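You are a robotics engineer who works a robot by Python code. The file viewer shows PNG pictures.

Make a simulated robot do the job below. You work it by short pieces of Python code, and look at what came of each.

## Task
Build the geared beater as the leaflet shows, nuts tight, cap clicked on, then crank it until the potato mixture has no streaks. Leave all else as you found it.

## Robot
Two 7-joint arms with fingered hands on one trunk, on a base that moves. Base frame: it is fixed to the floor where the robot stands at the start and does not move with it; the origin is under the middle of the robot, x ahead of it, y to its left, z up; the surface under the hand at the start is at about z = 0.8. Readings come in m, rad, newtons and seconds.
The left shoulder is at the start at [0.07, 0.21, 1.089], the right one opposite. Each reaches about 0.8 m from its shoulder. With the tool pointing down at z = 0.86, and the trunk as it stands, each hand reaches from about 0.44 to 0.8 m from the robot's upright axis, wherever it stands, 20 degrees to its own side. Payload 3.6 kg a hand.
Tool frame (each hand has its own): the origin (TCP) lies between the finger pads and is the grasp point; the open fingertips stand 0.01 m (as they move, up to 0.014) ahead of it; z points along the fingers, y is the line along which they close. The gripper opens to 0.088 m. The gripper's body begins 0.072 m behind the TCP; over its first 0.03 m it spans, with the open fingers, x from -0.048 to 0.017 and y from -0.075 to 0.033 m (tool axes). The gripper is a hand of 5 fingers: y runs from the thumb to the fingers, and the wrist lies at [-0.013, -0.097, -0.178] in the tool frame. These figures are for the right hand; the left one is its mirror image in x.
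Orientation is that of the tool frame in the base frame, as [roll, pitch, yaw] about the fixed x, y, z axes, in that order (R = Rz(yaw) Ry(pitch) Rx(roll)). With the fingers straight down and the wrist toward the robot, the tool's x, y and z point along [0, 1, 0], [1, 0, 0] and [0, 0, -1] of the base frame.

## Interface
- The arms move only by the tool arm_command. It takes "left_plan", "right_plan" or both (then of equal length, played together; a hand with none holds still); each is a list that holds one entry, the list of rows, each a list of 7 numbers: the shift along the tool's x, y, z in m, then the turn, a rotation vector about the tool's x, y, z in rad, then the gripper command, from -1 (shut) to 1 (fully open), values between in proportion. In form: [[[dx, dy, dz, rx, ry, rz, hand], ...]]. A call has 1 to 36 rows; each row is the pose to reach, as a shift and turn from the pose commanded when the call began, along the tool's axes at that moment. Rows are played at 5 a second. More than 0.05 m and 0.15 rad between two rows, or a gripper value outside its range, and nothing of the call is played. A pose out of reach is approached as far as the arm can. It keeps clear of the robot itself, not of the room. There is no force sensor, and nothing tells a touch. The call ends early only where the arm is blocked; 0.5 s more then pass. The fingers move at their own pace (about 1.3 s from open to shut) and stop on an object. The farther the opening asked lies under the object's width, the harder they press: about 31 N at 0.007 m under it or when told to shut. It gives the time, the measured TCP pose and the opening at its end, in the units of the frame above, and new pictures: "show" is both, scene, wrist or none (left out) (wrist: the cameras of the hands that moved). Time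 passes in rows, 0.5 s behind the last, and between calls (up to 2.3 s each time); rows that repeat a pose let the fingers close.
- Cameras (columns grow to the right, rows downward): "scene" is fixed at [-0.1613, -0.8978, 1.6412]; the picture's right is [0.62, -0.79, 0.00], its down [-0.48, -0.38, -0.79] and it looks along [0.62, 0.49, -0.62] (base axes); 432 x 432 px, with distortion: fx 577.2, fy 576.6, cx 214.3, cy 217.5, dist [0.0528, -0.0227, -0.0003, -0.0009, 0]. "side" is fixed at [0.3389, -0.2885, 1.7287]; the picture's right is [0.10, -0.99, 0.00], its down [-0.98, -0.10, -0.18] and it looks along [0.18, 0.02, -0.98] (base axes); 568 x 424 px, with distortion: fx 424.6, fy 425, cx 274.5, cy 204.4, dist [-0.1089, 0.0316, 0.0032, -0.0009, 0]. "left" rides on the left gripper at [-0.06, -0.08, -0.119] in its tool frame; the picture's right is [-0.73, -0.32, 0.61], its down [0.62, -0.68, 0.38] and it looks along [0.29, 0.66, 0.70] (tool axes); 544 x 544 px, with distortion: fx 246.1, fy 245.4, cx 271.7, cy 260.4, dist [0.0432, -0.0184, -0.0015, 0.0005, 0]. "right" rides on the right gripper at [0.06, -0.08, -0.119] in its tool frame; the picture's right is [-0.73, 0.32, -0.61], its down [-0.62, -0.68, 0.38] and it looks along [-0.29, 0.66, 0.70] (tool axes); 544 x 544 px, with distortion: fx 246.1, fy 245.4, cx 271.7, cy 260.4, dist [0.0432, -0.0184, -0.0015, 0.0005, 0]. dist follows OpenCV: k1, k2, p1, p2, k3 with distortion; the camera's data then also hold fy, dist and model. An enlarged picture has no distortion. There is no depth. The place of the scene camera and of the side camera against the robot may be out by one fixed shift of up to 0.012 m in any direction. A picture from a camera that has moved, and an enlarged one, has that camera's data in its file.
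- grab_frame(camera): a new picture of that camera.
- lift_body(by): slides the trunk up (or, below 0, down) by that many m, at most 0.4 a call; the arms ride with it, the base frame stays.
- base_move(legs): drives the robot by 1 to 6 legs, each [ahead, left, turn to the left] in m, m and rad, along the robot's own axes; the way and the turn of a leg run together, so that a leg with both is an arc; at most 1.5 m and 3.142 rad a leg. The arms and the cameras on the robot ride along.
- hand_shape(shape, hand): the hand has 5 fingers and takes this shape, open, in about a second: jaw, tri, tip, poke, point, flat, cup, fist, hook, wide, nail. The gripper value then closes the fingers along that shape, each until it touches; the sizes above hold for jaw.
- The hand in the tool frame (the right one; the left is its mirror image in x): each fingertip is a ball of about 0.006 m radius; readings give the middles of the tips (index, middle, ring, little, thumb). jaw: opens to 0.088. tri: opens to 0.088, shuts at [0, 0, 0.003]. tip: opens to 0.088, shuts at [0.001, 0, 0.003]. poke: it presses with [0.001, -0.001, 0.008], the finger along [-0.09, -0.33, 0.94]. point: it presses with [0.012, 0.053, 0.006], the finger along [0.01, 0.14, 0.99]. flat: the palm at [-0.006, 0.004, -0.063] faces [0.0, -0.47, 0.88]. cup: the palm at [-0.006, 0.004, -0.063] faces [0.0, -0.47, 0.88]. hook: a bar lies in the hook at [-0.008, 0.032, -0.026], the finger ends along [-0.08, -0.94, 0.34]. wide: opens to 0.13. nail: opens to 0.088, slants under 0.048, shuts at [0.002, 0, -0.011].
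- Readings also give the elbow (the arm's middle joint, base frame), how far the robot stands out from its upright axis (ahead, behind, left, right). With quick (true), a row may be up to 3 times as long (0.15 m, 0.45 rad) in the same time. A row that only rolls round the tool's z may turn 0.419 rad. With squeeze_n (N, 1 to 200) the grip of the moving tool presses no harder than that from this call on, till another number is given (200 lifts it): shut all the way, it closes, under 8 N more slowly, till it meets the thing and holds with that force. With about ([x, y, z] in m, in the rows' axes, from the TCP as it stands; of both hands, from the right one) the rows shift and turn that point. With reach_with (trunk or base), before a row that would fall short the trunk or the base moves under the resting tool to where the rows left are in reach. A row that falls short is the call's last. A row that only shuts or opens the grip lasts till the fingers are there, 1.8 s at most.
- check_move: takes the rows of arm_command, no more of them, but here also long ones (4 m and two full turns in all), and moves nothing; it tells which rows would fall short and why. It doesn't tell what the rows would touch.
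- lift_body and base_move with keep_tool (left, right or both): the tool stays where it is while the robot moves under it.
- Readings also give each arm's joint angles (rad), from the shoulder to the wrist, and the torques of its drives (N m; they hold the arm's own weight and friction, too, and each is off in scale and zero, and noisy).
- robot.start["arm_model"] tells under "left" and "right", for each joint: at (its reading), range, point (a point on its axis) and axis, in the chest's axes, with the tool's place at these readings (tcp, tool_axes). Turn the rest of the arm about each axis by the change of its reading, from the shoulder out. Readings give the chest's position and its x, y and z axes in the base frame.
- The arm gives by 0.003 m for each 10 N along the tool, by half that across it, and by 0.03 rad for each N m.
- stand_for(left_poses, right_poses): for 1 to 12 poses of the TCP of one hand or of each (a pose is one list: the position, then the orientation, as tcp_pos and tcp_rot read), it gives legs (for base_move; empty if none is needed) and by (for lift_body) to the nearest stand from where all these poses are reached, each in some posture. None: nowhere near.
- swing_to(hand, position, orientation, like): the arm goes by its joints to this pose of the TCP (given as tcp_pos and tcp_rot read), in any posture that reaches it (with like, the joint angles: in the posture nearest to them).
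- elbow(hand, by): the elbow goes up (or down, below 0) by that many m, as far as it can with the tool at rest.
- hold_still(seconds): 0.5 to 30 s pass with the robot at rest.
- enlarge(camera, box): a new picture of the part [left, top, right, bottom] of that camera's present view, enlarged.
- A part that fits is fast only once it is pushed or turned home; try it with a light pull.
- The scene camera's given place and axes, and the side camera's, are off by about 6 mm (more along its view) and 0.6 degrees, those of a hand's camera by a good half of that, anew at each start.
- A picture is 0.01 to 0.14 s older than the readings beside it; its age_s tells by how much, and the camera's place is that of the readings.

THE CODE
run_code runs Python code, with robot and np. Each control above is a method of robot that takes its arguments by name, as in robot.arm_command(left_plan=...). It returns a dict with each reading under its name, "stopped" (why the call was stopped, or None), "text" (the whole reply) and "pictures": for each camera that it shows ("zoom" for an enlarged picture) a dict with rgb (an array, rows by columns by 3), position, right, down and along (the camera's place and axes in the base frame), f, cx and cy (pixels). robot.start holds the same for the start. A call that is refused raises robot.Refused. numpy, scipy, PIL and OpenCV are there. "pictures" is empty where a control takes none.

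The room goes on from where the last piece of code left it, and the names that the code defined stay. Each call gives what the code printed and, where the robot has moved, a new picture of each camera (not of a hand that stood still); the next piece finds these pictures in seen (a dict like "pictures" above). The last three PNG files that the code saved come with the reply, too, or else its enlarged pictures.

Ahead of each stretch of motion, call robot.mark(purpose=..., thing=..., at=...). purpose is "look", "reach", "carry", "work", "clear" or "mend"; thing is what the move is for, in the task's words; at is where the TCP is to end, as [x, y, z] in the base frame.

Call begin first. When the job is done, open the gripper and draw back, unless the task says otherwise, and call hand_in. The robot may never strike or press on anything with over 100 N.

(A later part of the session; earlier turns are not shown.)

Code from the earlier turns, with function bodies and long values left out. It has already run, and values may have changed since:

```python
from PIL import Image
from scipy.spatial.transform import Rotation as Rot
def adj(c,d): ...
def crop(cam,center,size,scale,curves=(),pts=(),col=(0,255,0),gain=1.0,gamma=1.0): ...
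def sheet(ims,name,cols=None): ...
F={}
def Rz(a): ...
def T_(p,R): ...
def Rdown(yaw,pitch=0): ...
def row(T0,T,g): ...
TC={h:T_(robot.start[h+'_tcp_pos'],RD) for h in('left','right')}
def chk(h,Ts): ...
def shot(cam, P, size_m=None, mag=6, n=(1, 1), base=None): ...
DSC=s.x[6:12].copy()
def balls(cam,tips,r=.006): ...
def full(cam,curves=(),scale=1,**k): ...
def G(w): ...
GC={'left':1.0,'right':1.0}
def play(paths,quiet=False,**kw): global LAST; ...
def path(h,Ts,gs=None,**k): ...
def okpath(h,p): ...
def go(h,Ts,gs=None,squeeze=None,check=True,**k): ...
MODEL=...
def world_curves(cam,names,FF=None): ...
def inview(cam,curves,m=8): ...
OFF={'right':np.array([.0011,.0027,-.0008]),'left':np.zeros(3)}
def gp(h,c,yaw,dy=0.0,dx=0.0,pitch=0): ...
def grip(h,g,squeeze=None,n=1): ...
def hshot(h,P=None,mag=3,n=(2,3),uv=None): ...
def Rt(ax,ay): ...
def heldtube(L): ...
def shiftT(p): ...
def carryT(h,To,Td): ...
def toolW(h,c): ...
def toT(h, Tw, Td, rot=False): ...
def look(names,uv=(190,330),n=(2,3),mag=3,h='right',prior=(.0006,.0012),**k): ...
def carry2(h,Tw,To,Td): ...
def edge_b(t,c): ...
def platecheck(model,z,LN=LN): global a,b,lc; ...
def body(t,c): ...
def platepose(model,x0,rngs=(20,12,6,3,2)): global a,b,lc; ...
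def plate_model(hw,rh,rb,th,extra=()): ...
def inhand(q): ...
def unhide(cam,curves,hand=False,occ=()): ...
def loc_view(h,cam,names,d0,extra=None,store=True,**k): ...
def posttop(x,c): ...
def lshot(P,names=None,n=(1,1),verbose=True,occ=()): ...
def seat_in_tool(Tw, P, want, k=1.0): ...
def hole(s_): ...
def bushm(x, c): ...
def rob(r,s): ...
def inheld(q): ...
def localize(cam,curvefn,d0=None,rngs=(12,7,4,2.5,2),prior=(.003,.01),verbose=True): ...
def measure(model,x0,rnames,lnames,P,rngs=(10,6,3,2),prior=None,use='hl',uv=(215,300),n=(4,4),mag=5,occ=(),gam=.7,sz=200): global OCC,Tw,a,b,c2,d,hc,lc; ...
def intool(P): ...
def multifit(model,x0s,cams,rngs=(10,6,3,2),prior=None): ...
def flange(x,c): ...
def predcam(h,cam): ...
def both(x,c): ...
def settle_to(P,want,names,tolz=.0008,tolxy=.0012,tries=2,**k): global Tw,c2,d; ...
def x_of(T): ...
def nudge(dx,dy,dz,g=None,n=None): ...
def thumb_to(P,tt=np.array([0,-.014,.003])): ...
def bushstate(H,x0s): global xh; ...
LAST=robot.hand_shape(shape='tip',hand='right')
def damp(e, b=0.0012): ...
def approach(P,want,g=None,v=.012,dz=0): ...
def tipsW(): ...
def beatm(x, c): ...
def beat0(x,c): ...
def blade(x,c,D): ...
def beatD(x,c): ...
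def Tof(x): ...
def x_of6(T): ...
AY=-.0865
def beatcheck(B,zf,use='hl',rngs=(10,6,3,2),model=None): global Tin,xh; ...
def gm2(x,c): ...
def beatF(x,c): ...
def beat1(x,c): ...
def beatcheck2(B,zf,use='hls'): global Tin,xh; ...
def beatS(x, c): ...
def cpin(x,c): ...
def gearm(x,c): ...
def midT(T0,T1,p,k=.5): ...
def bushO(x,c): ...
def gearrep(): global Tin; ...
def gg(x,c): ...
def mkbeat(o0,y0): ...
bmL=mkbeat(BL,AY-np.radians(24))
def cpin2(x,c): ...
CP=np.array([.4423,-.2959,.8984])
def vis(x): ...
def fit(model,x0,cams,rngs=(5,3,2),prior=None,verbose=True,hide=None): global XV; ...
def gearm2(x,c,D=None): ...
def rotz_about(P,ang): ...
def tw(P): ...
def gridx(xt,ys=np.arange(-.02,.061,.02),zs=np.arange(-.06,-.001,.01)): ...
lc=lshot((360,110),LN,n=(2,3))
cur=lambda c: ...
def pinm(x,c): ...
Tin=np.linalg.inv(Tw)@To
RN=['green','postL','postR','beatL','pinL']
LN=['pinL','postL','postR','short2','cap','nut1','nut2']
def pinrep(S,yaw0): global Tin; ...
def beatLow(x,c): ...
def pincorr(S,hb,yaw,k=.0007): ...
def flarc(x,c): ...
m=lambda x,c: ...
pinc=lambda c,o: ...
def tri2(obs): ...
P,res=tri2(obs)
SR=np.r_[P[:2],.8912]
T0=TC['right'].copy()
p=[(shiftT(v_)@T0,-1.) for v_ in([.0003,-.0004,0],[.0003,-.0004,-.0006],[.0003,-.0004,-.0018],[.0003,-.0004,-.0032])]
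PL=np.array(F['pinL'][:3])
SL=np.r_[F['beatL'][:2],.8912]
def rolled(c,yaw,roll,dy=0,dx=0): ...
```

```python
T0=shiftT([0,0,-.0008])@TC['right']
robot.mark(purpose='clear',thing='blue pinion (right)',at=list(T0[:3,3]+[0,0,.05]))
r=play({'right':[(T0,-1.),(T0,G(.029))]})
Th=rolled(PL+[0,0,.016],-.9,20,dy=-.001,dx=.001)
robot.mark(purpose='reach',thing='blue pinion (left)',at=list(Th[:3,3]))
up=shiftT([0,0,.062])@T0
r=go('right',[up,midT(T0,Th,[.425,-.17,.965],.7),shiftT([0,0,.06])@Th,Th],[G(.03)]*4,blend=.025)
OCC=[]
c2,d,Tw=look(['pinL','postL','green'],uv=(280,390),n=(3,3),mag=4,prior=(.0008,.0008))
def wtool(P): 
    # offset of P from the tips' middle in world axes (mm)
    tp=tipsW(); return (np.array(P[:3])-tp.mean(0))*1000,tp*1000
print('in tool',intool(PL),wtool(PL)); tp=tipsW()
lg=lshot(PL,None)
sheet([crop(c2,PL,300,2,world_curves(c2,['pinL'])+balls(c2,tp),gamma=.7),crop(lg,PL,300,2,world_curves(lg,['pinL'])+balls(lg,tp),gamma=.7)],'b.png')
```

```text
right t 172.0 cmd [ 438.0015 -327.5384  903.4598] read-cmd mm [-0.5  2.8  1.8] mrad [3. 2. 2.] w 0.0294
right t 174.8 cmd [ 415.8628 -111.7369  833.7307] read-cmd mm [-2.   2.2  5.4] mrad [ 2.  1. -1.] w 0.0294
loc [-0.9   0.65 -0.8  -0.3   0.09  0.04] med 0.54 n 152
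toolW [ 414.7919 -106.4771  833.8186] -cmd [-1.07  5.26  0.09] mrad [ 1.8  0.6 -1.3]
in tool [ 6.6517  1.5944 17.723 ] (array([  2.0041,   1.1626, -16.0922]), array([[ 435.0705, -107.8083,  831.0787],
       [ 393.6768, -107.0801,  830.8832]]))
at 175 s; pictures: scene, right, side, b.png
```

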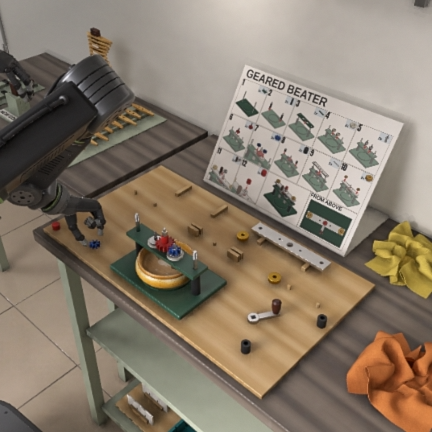

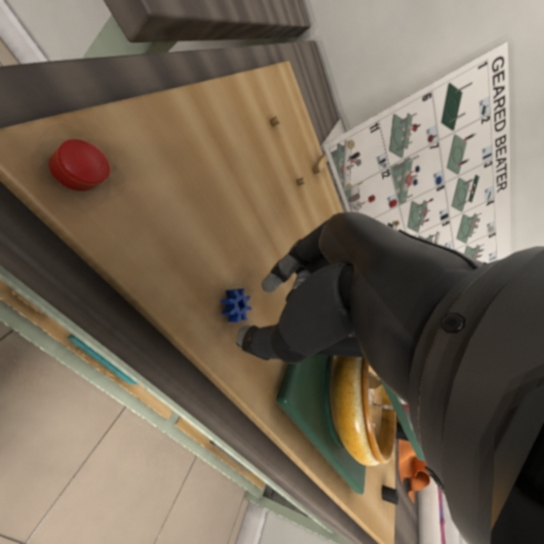

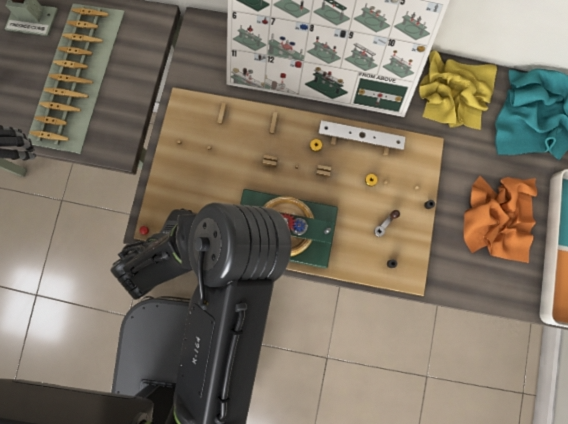

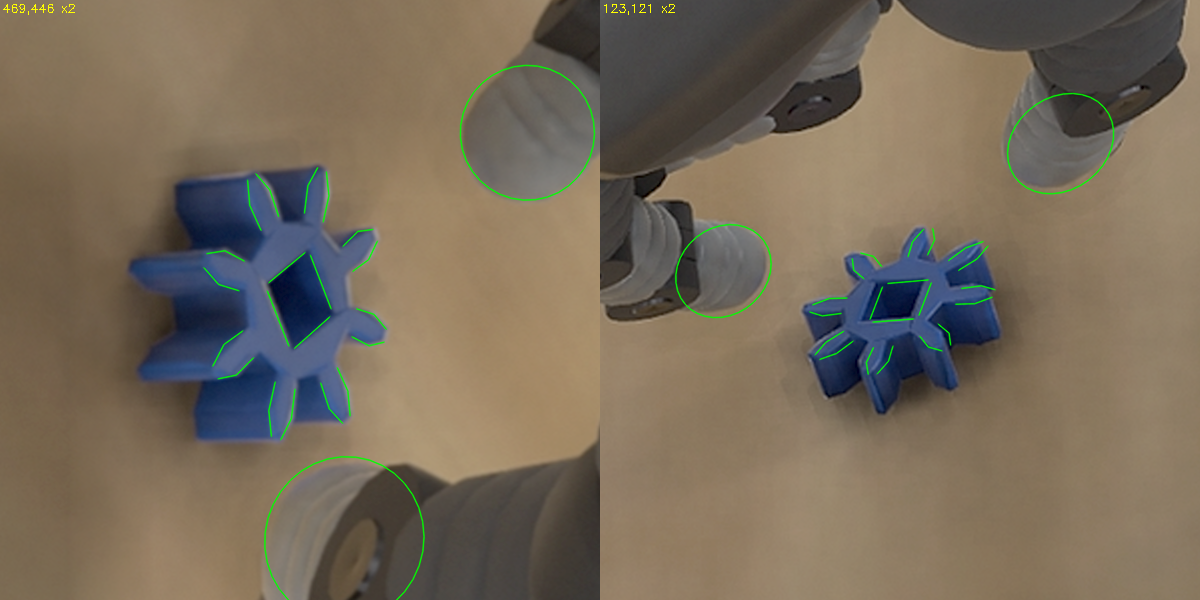

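```python
want=np.array([.0007,-.0007,.0026])+Tw[:3,:3].T@[0,0,.0016]
r=approach(PL,want,g=G(.027),v=.008)
c2,d,Tw=look(['pinL','cap'],uv=(160,240),n=(3,3),mag=4,prior=(.0008,.0008))
print('in tool',intool(PL),want*1000,wtool(PL)); tp=tipsW()
lg=lshot(PL,None); a=adj(shot('scene',PL),DSC)
sheet([crop(c2,PL,300,2,world_curves(c2,['pinL'])+balls(c2,tp),gamma=.7),crop(lg,PL,300,2,world_curves(lg,['pinL'])+balls(lg,tp),gamma=.7),crop(a,PL,200,3,world_curves(a,['pinL'])+balls(a,tp),gamma=.7)],'b.png')
```

```text
right t 176.0 cmd [ 416.9541 -111.5523  815.8834] read-cmd mm [-1.1  1.7  4.4] mrad [ 2.  1. -2.] w 0.0282
loc [-0.5   1.72 -0.18  0.17 -0.18 -0.43] med 0.55 n 247
toolW [ 417.1735 -105.7986  815.6135] -cmd [ 0.22  5.75 -0.27] mrad [ 2.2  0.3 -2.7]
in tool [-0.2215 -0.7865  0.851 ] [ 0.1554 -0.701   1.0955] (array([-0.3768,  0.4821,  2.1134]), array([[ 437.4508, -107.1581,  812.8784],
       [ 396.0583, -106.3694,  812.6722]]))
at 176 s; pictures: scene, right, side, b.png
```

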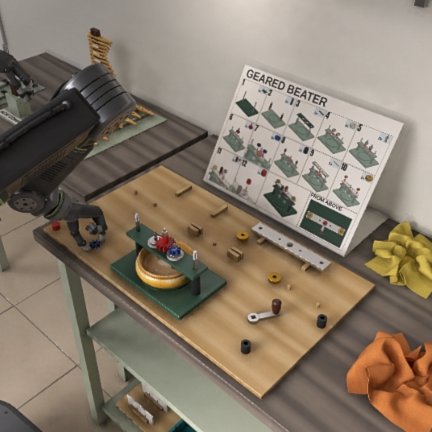

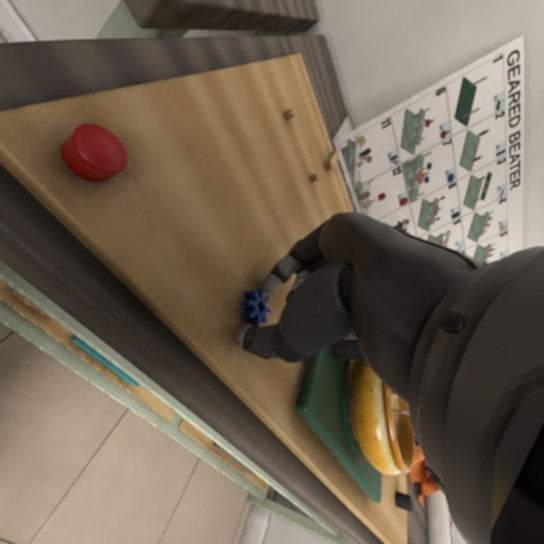

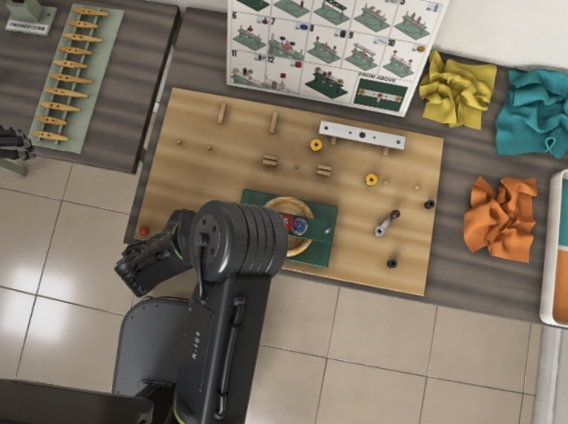

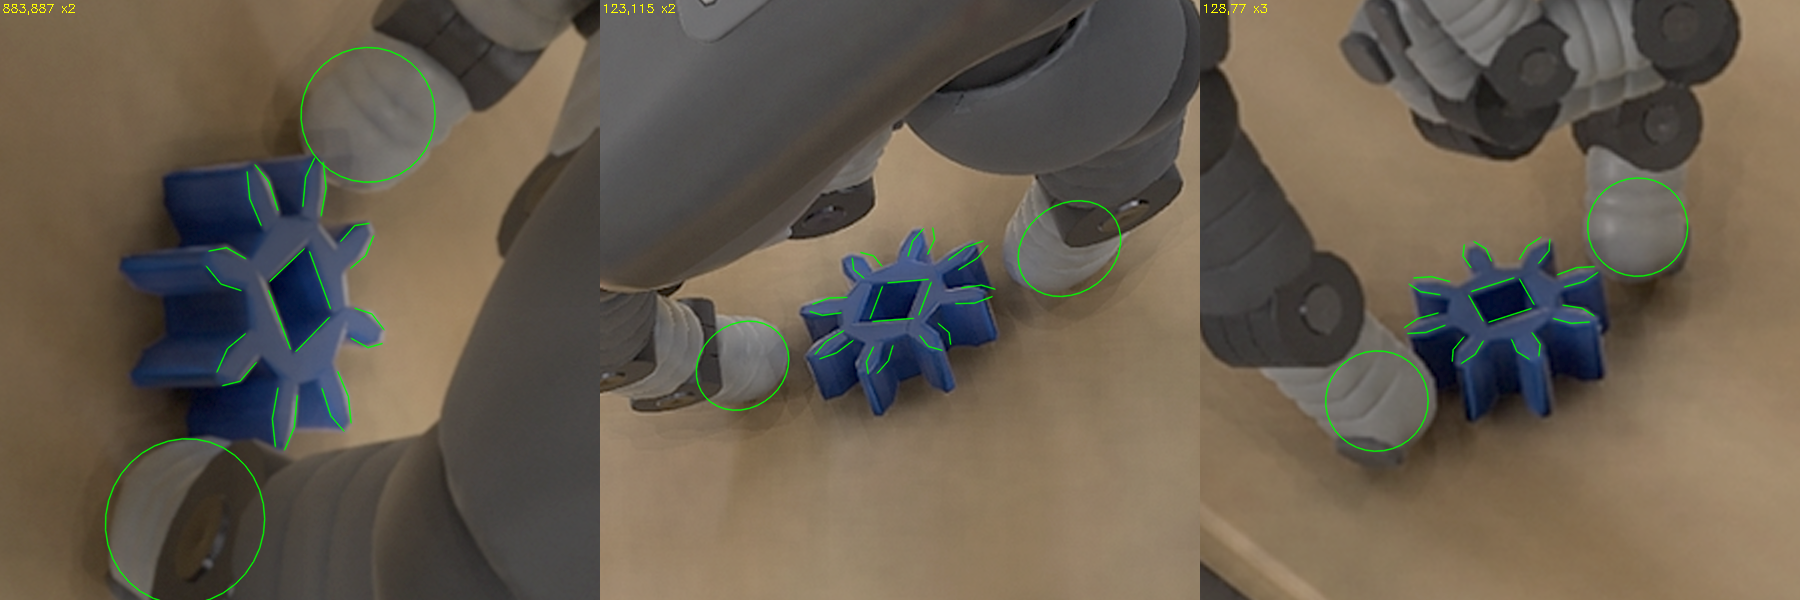

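```python
T1=shiftT([0,0,-.0004])@TC['right']
r=play({'right':[(T1,-1.)]},squeeze_n=7)
print(LAST['right_fingertips'][0],LAST['right_fingertips'][4])
robot.mark(purpose='carry',thing='blue pinion (left)',at=[.4425,-.2725,.903])
r=nudge(0,0,.016,n=4)
print(LAST['right_fingertips'][0],LAST['right_fingertips'][4])
c2,d,Tw=look(['cap'],uv=(160,240),n=(3,3),mag=4,prior=(.0005,.0005)); hc=c2; hc['hand']=True
a=adj(shot('scene',PL+[0,0,.016]),DSC)
xq=multifit(pinm,[[*(PL+[0,0,z]),0,0,-.408] for z in(.014,.016)],[hc,a],rngs=(10,6,3,2))
print('in tool',intool(xq),np.degrees(xq[5])); tp=tipsW()
a2=adj(shot('scene',CP),DSC)
xg=fit(gearm2,F['gear'],[a2],rngs=(4,3,2),prior=[.0005,.0005,.0002,.01,.01,1]); print('gear yaw',np.degrees(xg[5]-AY-np.pi/2))
xr=fit(pinm,[*SR[:2],.9002,0,0,AY+np.radians(24)],[a2],rngs=(4,3,2),prior=[.0003,.0003,1,.01,.01,1]); print('pinR',np.degrees(xr[5]-AY))
sheet([crop(c2,xq[:3],300,2,pinm(xq,c2)+balls(c2,tp),gamma=.7),crop(a,xq[:3],200,3,pinm(xq,a)+balls(a,tp),gamma=.7),crop(a2,CP,300,2,gearm2(xg,a2)+pinm(xr,a2)+bmL(F['beatL'],a2),gamma=.7)],'b.png')
```

```text
right t 176.8 cmd [ 416.9541 -111.5523  815.4834] read-cmd mm [0.1 1.9 5.5] mrad [ 3. -7. -2.] w 0.0141
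[0.0, 0.0169, 0.0044] [-0.0013, -0.0142, 0.0026]
right t 178.0 cmd [ 416.9541 -111.5523  831.4834] read-cmd mm [-0.9  1.3  0.6] mrad [ 2.  1. -1.] w 0.0114
[0.0002, 0.0142, 0.0041] [0.0002, -0.0129, 0.0025]
loc [ 1.    1.32 -0.28  0.15 -0.    0.08] med 0.51 n 142
toolW [ 418.9049 -106.5636  827.306 ] -cmd [ 1.95  4.99 -4.18] mrad [ 2.2  0.5 -1.2]
best 0.4 [ 418.99 -107.85  826.23   14.28   37.68 -407.25]
in tool [-0.8473  0.1115  1.4454] -23.333736136707675
fit [ 442.76 -296.09  901.12    9.94   -5.32 1447.3 ] med|r| 0.34 n 265
gear yaw -2.1195412552809745
fit [ 439.3  -323.19  900.88    0.81   -1.23  320.23] med|r| 0.35 n 135
pinR 23.303736939742695
at 178 s; pictures: scene, right, side, b.png
```

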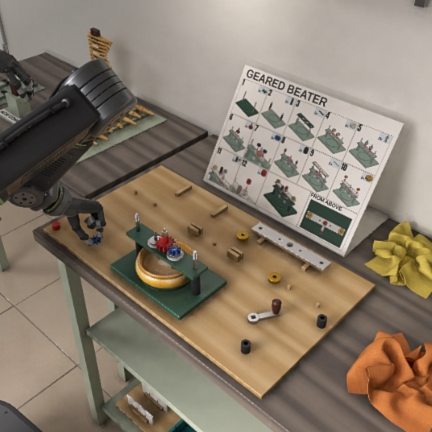

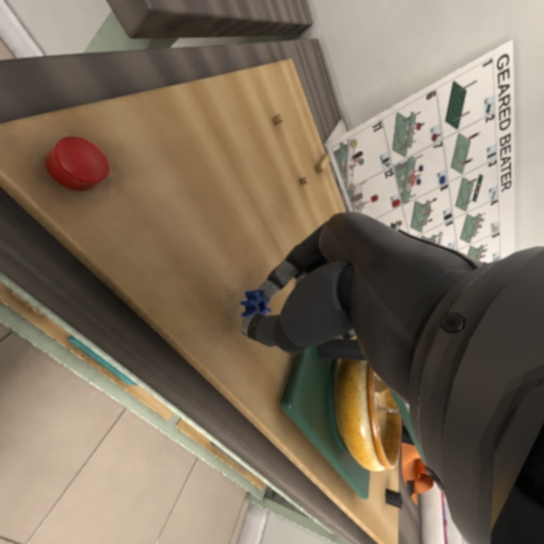

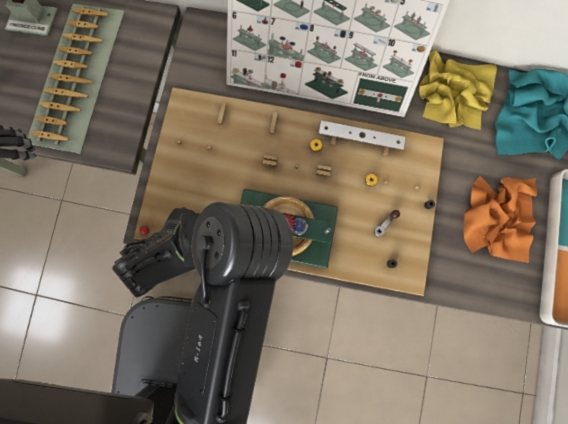

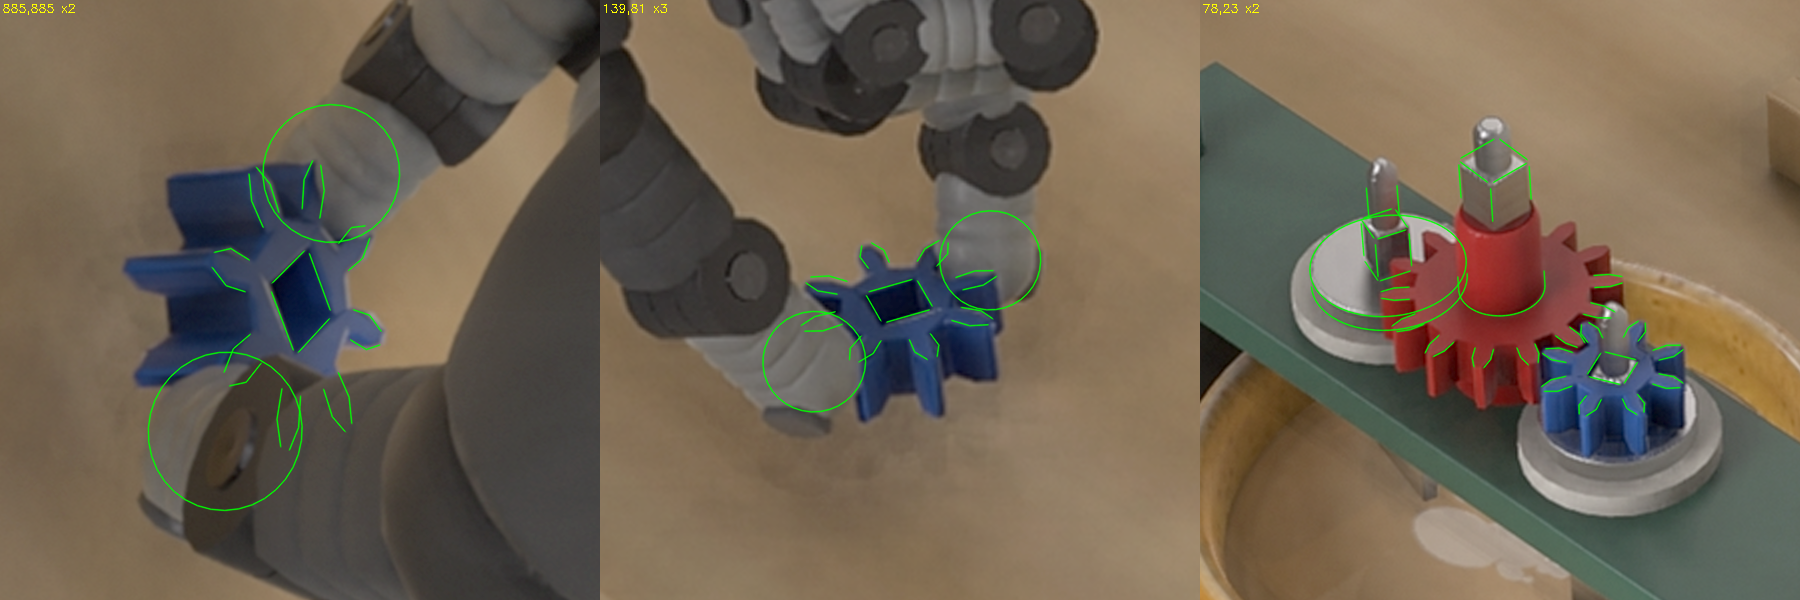

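```python
F['gear']=xg.copy(); F['pinR']=xr.copy(); MODEL['pinR']=pinm
To=Tof(np.r_[xq[:3],.007,.02,xq[5]]); Tin=np.linalg.inv(Tw)@To
Td=Tof(np.r_[SL+[0,0,.022+.009+.004],0,0,AY-np.radians(19)])
Tt=carry2('right',Tw,To,Td); Tt[:3,3]+=[0,.001,-.002]
print(Tt[:3,3])
T0=TC['right']
r=go('right',[midT(T0,Tt,[.418,-.125,.93],.2),midT(T0,Tt,[.43,-.2,.96],.6),shiftT([0,0,.028])@Tt,Tt],v=.036,blend=.022)
RN=['green','postL','postR','gear']; LN=['postL','postR','short2','cap','nut1','nut2']
xq=measure(pinm,lambda Tw:x_of6(Tw@Tin),RN,LN,SL+[0,0,.022],occ=[(SL[0],SL[1],.013,.916,.926)],use='hs',sz=200,rngs=(6,4,3,2),prior=[1,1,1,.03,.03,1]); pinrep(SL,23)
```

```text
[ 0.4413 -0.2722  0.9294]
right t 180.5 cmd [ 441.2659 -272.1622  929.4377] read-cmd mm [-1.1  1.7  1.6] mrad [-0.  5. -2.] w 0.0126
loc [ 1.31  0.94 -1.18  0.12 -0.42  0.65] med 0.21 n 348
toolW [ 443.417  -267.0893  925.3466] -cmd [ 2.15  5.07 -4.09] mrad [-0.   5.1 -1.2]
left cam moved [-0.67  0.15 -0.04 -0.22  0.11  0.19]
fit [ 443.79 -268.43  924.3     3.28  -10.12 -415.46] med|r| 0.41 n 213
top [ 0.4779  1.0427 33.098 ] bottom [ 0.569   1.0722 24.0986] yaw -18.8 in tool [-0.8783  0.3951  1.4516] w 0.0126
at 180 s; pictures: scene, right, side, a.png
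```

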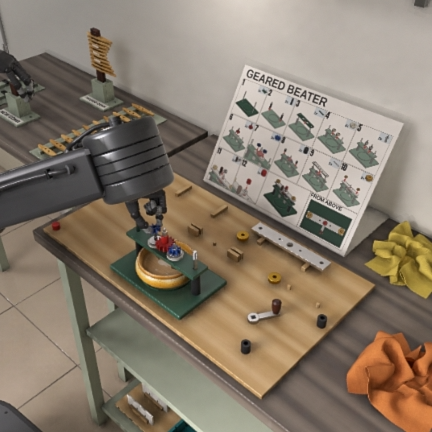

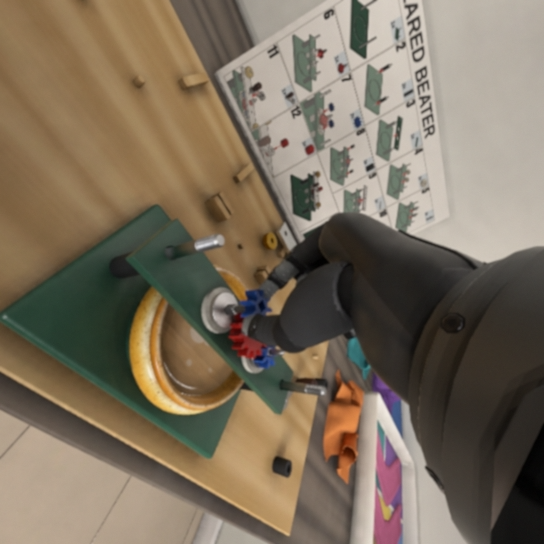

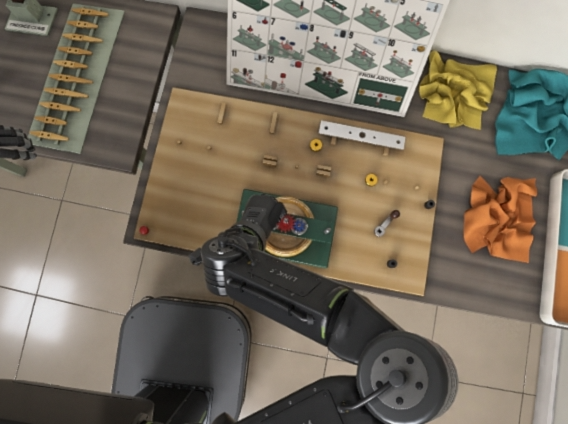

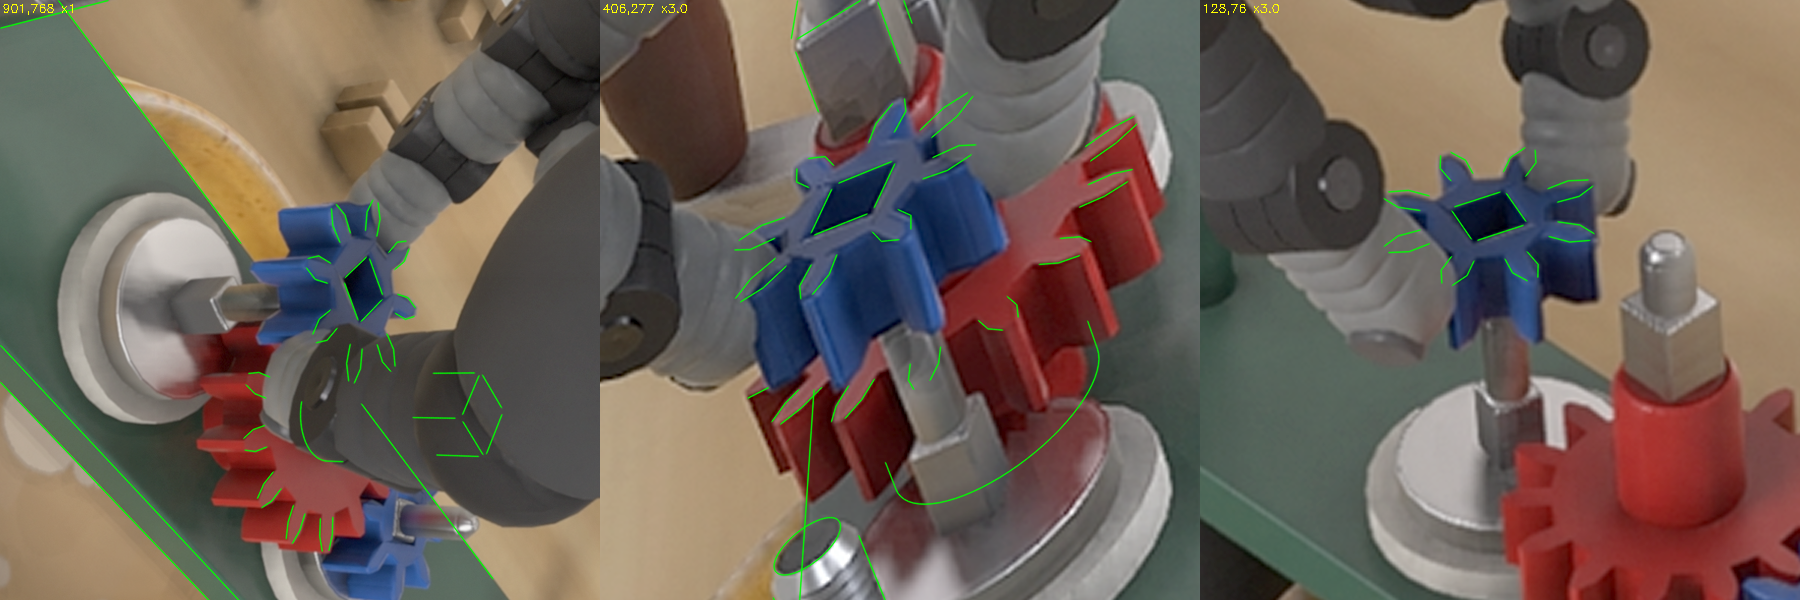

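```python
xb=fit(bmL,F['beatL'],[hc,lc,a],rngs=(4,3,2)); print((xb[:3]-SL)*1000,np.degrees(xb[3]-AY))
xq=fit(pinm,xq,[hc,lc,a],rngs=(3,2),prior=[1,1,1,.03,.03,1]); SL=np.r_[xb[:2],.8913]; pinrep(SL,0)
e=(SL-xq[:3])[:2]; print(e*1000)
lat=np.r_[np.sign(e)*np.maximum(abs(e)*.55,abs(e)-.0007),0]
T0=TC['right'].copy()
p=[(shiftT(lat*k+[0,0,z])@T0,-1.) for k,z in((.8,-.0003),(1,-.001),(1,-.0025),(1,-.0055),(1,-.009),(1,-.0115),(1,-.0122))]
r=play({'right':p})
xq=measure(pinm,lambda Tw:x_of6(Tw@Tin),RN,LN,SL+[0,0,.014],occ=[(SL[0],SL[1],.013,.903,.913)],use='hls',sz=200,rngs=(5,3,2),prior=[1,1,1,.03,.03,1]); pinrep(SL,23)
```

```text
fit [ 443.56 -269.57  891.24 -478.22] med|r| 0.45 n 710
[ 0.2449 -0.1008  0.0366] -22.444044526346076
fit [ 443.8  -268.43  924.3     3.91  -12.38 -413.57] med|r| 0.39 n 326
top [ 0.2417  1.1436 33.0002] bottom [ 0.3531  1.1788 24.001 ] yaw -18.7 in tool [-0.8787  0.4039  1.4495] w 0.0126
[-0.2417 -1.1436]
right t 182.1 cmd [ 441.133  -272.7912  917.2377] read-cmd mm [0.2 2.  1.4] mrad [ 6. -0. -1.] w 0.0142
loc [ 0.3   0.23 -0.25 -2.61  0.36 -1.39] med 0.4 n 327
toolW [ 443.2186 -268.5401  914.0888] -cmd [ 2.09  4.25 -3.15] mrad [ 3.1  0.  -2.2]
left cam moved [-0.57  0.32 -0.09 -0.3   0.15  0.22]
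fit [ 443.38 -269.53  914.03   -0.68   -1.06 -432.63] med|r| 0.4 n 330
top [-0.1737  0.0409 22.727 ] bottom [-0.1641  0.0348 13.727 ] yaw -19.8 in tool [-0.9032  0.1928  0.4025] w 0.0142
at 182 s; pictures: scene, right, side, a.png
```

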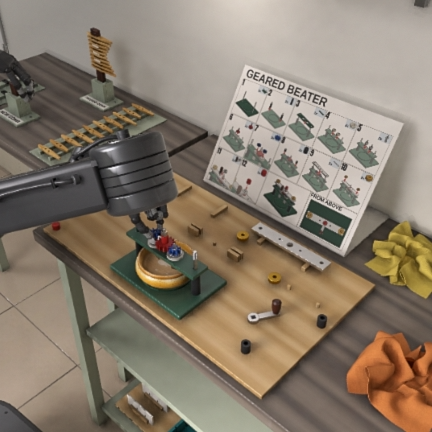

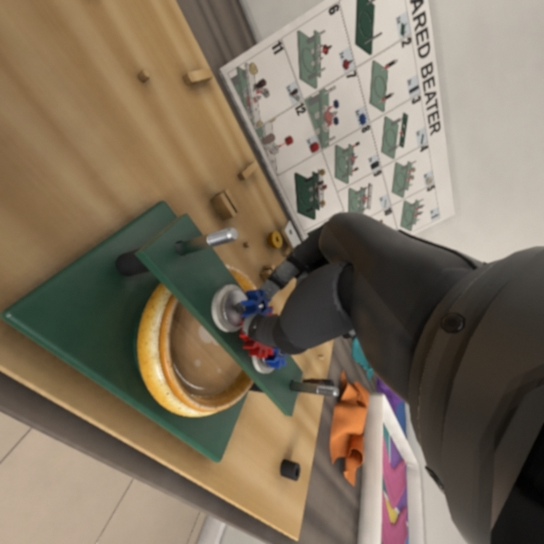

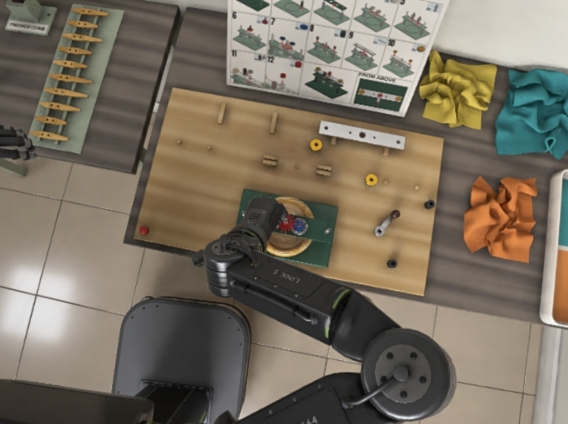

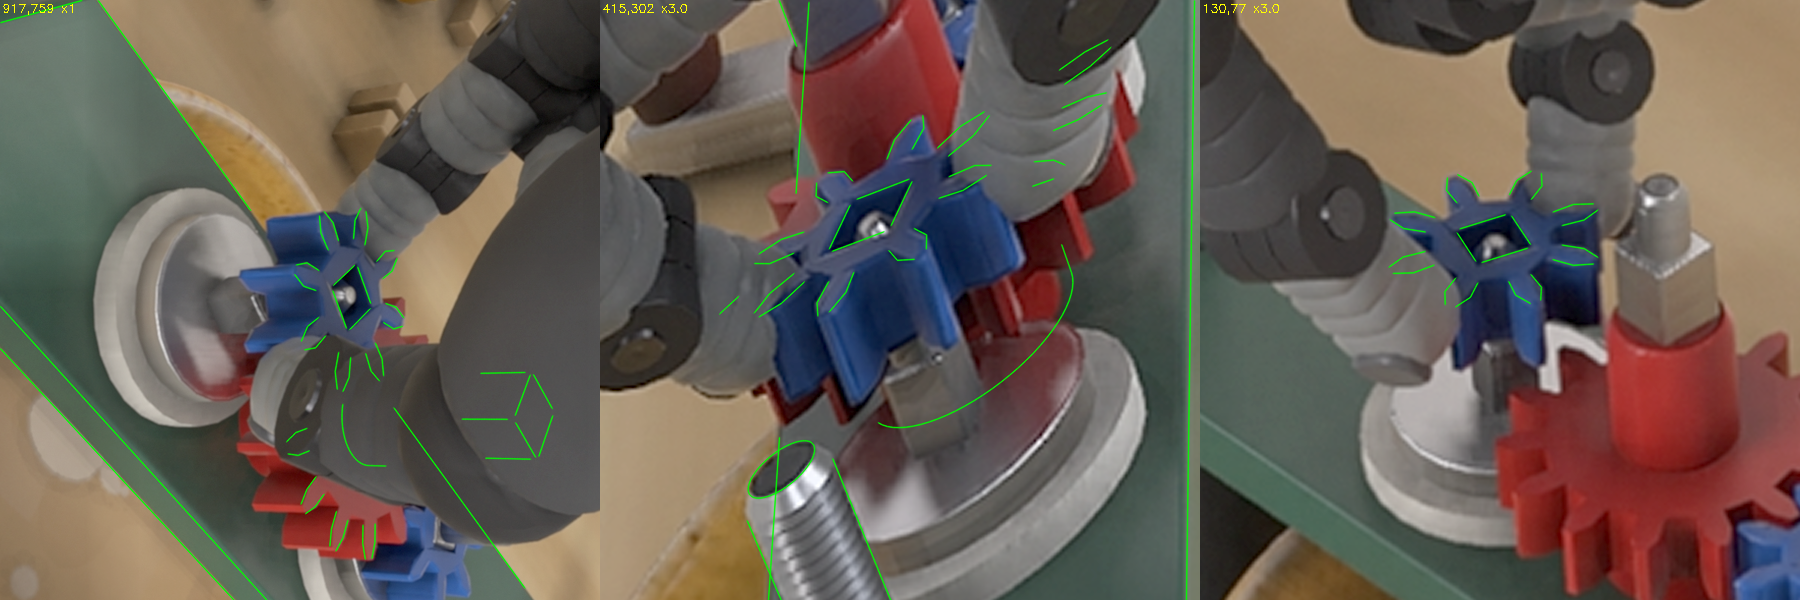

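```python
r=nudge(0,0,-.0068,n=5)
xq=measure(pinm,lambda Tw:x_of6(Tw@Tin),RN,LN,SL+[0,0,.012],occ=[(SL[0],SL[1],.013,.898,.908)],use='hls',sz=200,rngs=(5,3,2),prior=[1,1,1,.03,.03,1]); pinrep(SL,23)
```

```text
right t 183.5 cmd [ 441.133  -272.7912  910.4377] read-cmd mm [-0.8  2.5  3.3] mrad [ 6.  2. -0.] w 0.0142
loc [ 0.89 -0.25 -1.85 -2.25 -0.26 -1.59] med 0.34 n 327
toolW [ 442.8519 -268.504   907.6047] -cmd [ 1.72  4.29 -2.83] mrad [ 3.5  1.3 -2.1]
left cam moved [-0.6   0.34 -0.06 -0.3   0.23  0.24]
fit [ 443.15 -269.58  907.47   12.37   -0.64 -436.33] med|r| 0.47 n 327
top [-0.4086 -0.0044 16.1733] bottom [-0.4028  0.1069  7.174 ] yaw -20.0 in tool [-0.9515  0.3255  0.4964] w 0.0142
at 183 s; pictures: scene, right, side, a.png
```

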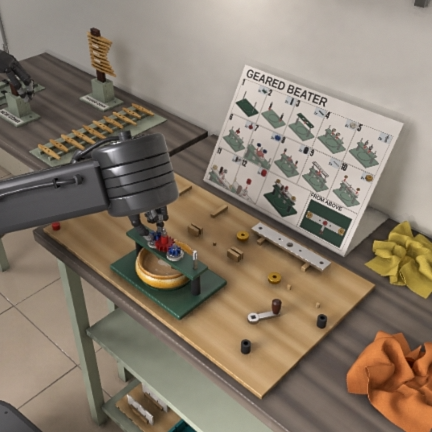

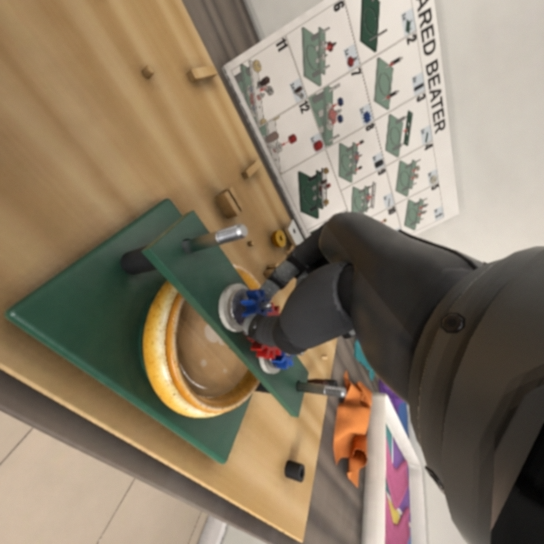

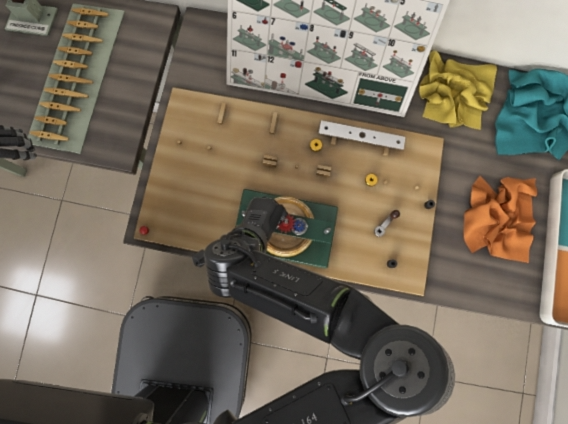

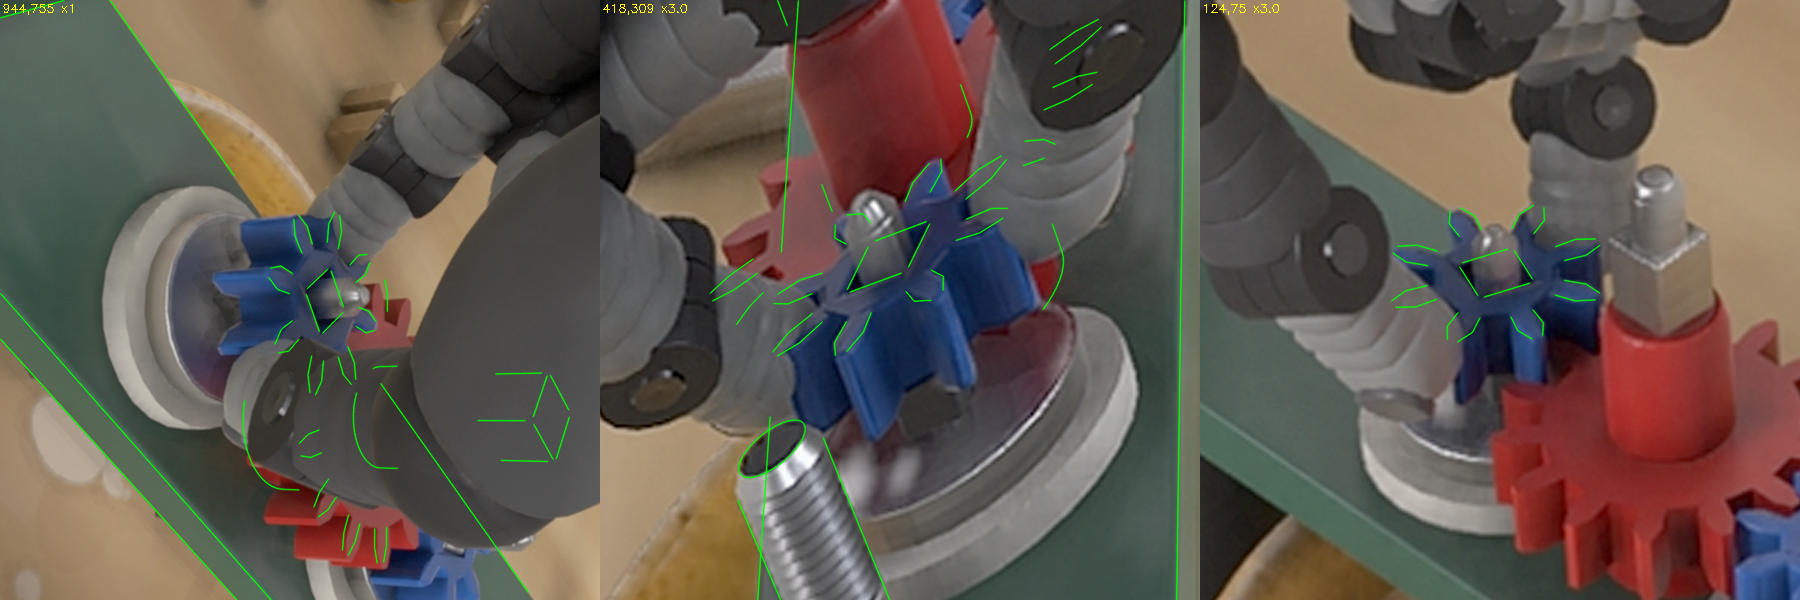

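```python
r=nudge(0.0001,0,-.0063,n=4)
xq=measure(pinm,lambda Tw:x_of6(Tw@Tin),RN,LN,SL+[0,0,.008],occ=[(SL[0],SL[1],.013,.892,.902)],use='hls',sz=200,rngs=(5,3,2),prior=[1,1,1,.03,.03,1]); pinrep(SL,23)
```

```text
right t 184.5 cmd [ 441.233  -272.7912  904.1377] read-cmd mm [-1.7  2.1  2.8] mrad [ 6.  2. -0.] w 0.0143
loc [ 1.48  0.15 -2.01 -2.68 -0.44 -1.15] med 0.34 n 327
toolW [ 442.7019 -268.5067  900.7044] -cmd [ 1.47  4.28 -3.43] mrad [ 3.1  1.1 -1.6]
left cam moved [-0.61  0.29 -0.15 -0.39  0.22  0.24]
fit [ 443.13 -269.6   900.75    1.64    3.12 -439.13] med|r| 0.46 n 313
top [-0.4316 -0.0257  9.4498] bottom [-0.4596 -0.0109  0.4499] yaw -20.2 in tool [-1.0257  0.4558  0.3384] w 0.0143
at 184 s; pictures: scene, right, side, a.png
```

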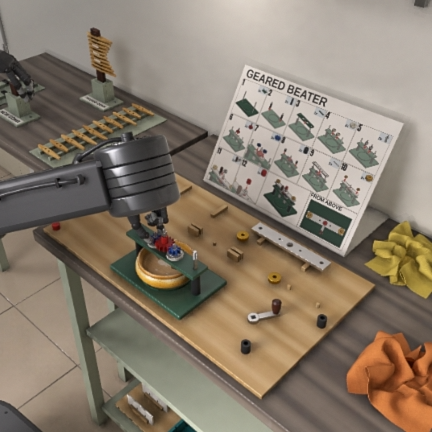

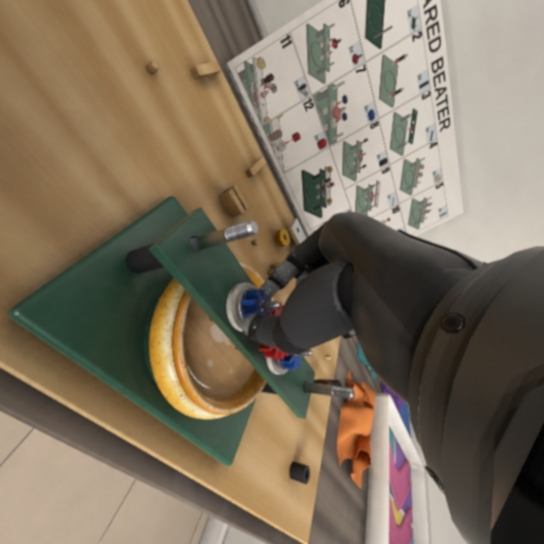

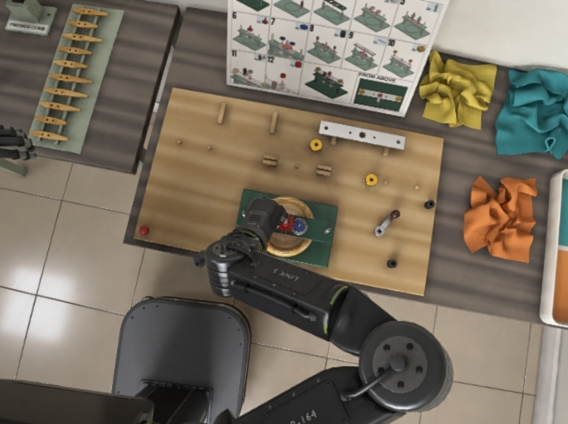

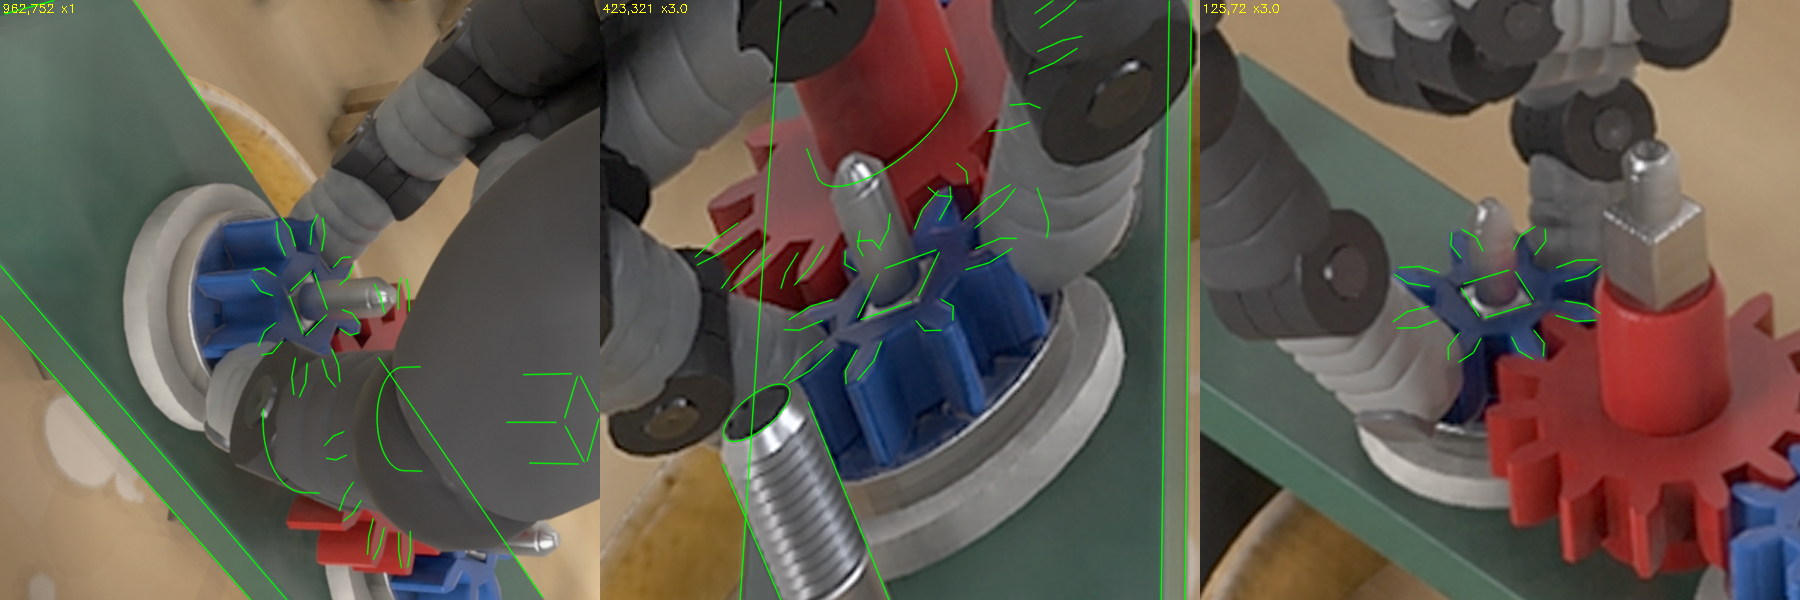

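```python
F['pinL']=xq.copy(); F['pinL'][2]=.9005; MODEL['pinL']=pinm
T0=TC['right'].copy()
robot.mark(purpose='clear',thing='blue pinion (left)',at=list(T0[:3,3]+[0,0,.05]))
r=play({'right':[(T0,G(.029))]})
S2=np.array(F['short2'][:3])
Th=gp('right',S2+[0,0,.022],-15,dy=-.001,dx=-.001)
robot.mark(purpose='reach',thing='short spacer',at=list(Th[:3,3]))
up=shiftT([0,.004,.064])@T0
r=go('right',[up,midT(T0,Th,[.40,-.43,.965],.75),shiftT([0,0,.05])@Th,Th],[G(.03),G(.04),G(.05),G(.05)],blend=.03)
r=robot.hand_shape(shape='tri',hand='right'); LAST=r; GC['right']=1.
print(r['right_fingertips'])
OCC=[]
c2,d,Tw=look(['short2','crank','short1'],uv=(270,270),n=(3,3),mag=4,prior=(.0008,.0008))
print('in tool',intool(S2))
a=adj(shot('scene',S2),DSC)
sheet([full(c2,world_curves(c2,['short2','crank','short1']),.5,gamma=.7),crop(a,S2,300,2,world_curves(a,['short2']),gamma=.7)],'b.png')
```

```text
right t 186.1 cmd [ 441.233  -272.7912  904.1377] read-cmd mm [-1.7  1.9  2.8] mrad [ 6.  2. -0.] w 0.0298
right t 189.5 cmd [ 389.8951 -535.6023  850.4487] read-cmd mm [0.6 1.3 2.3] mrad [-0.  3.  1.] w 0.0486
[[0.007, 0.0472, 0.0031], [-0.0072, 0.047, 0.0037], [-0.0212, -0.006, -0.0469], [-0.031, -0.0067, -0.052], [-0.0008, -0.0498, 0.0006]]
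loc [ 0.05 -0.87 -0.82 -0.26 -0.5  -0.75] med 0.26 n 484
toolW [ 392.5563 -532.5488  847.5337] -cmd [ 2.66  3.05 -2.92] mrad [-0.6  2.3  0.2]
in tool [ 0.1215 -2.4519 21.5899]
at 191 s; pictures: scene, right, side, b.png
```

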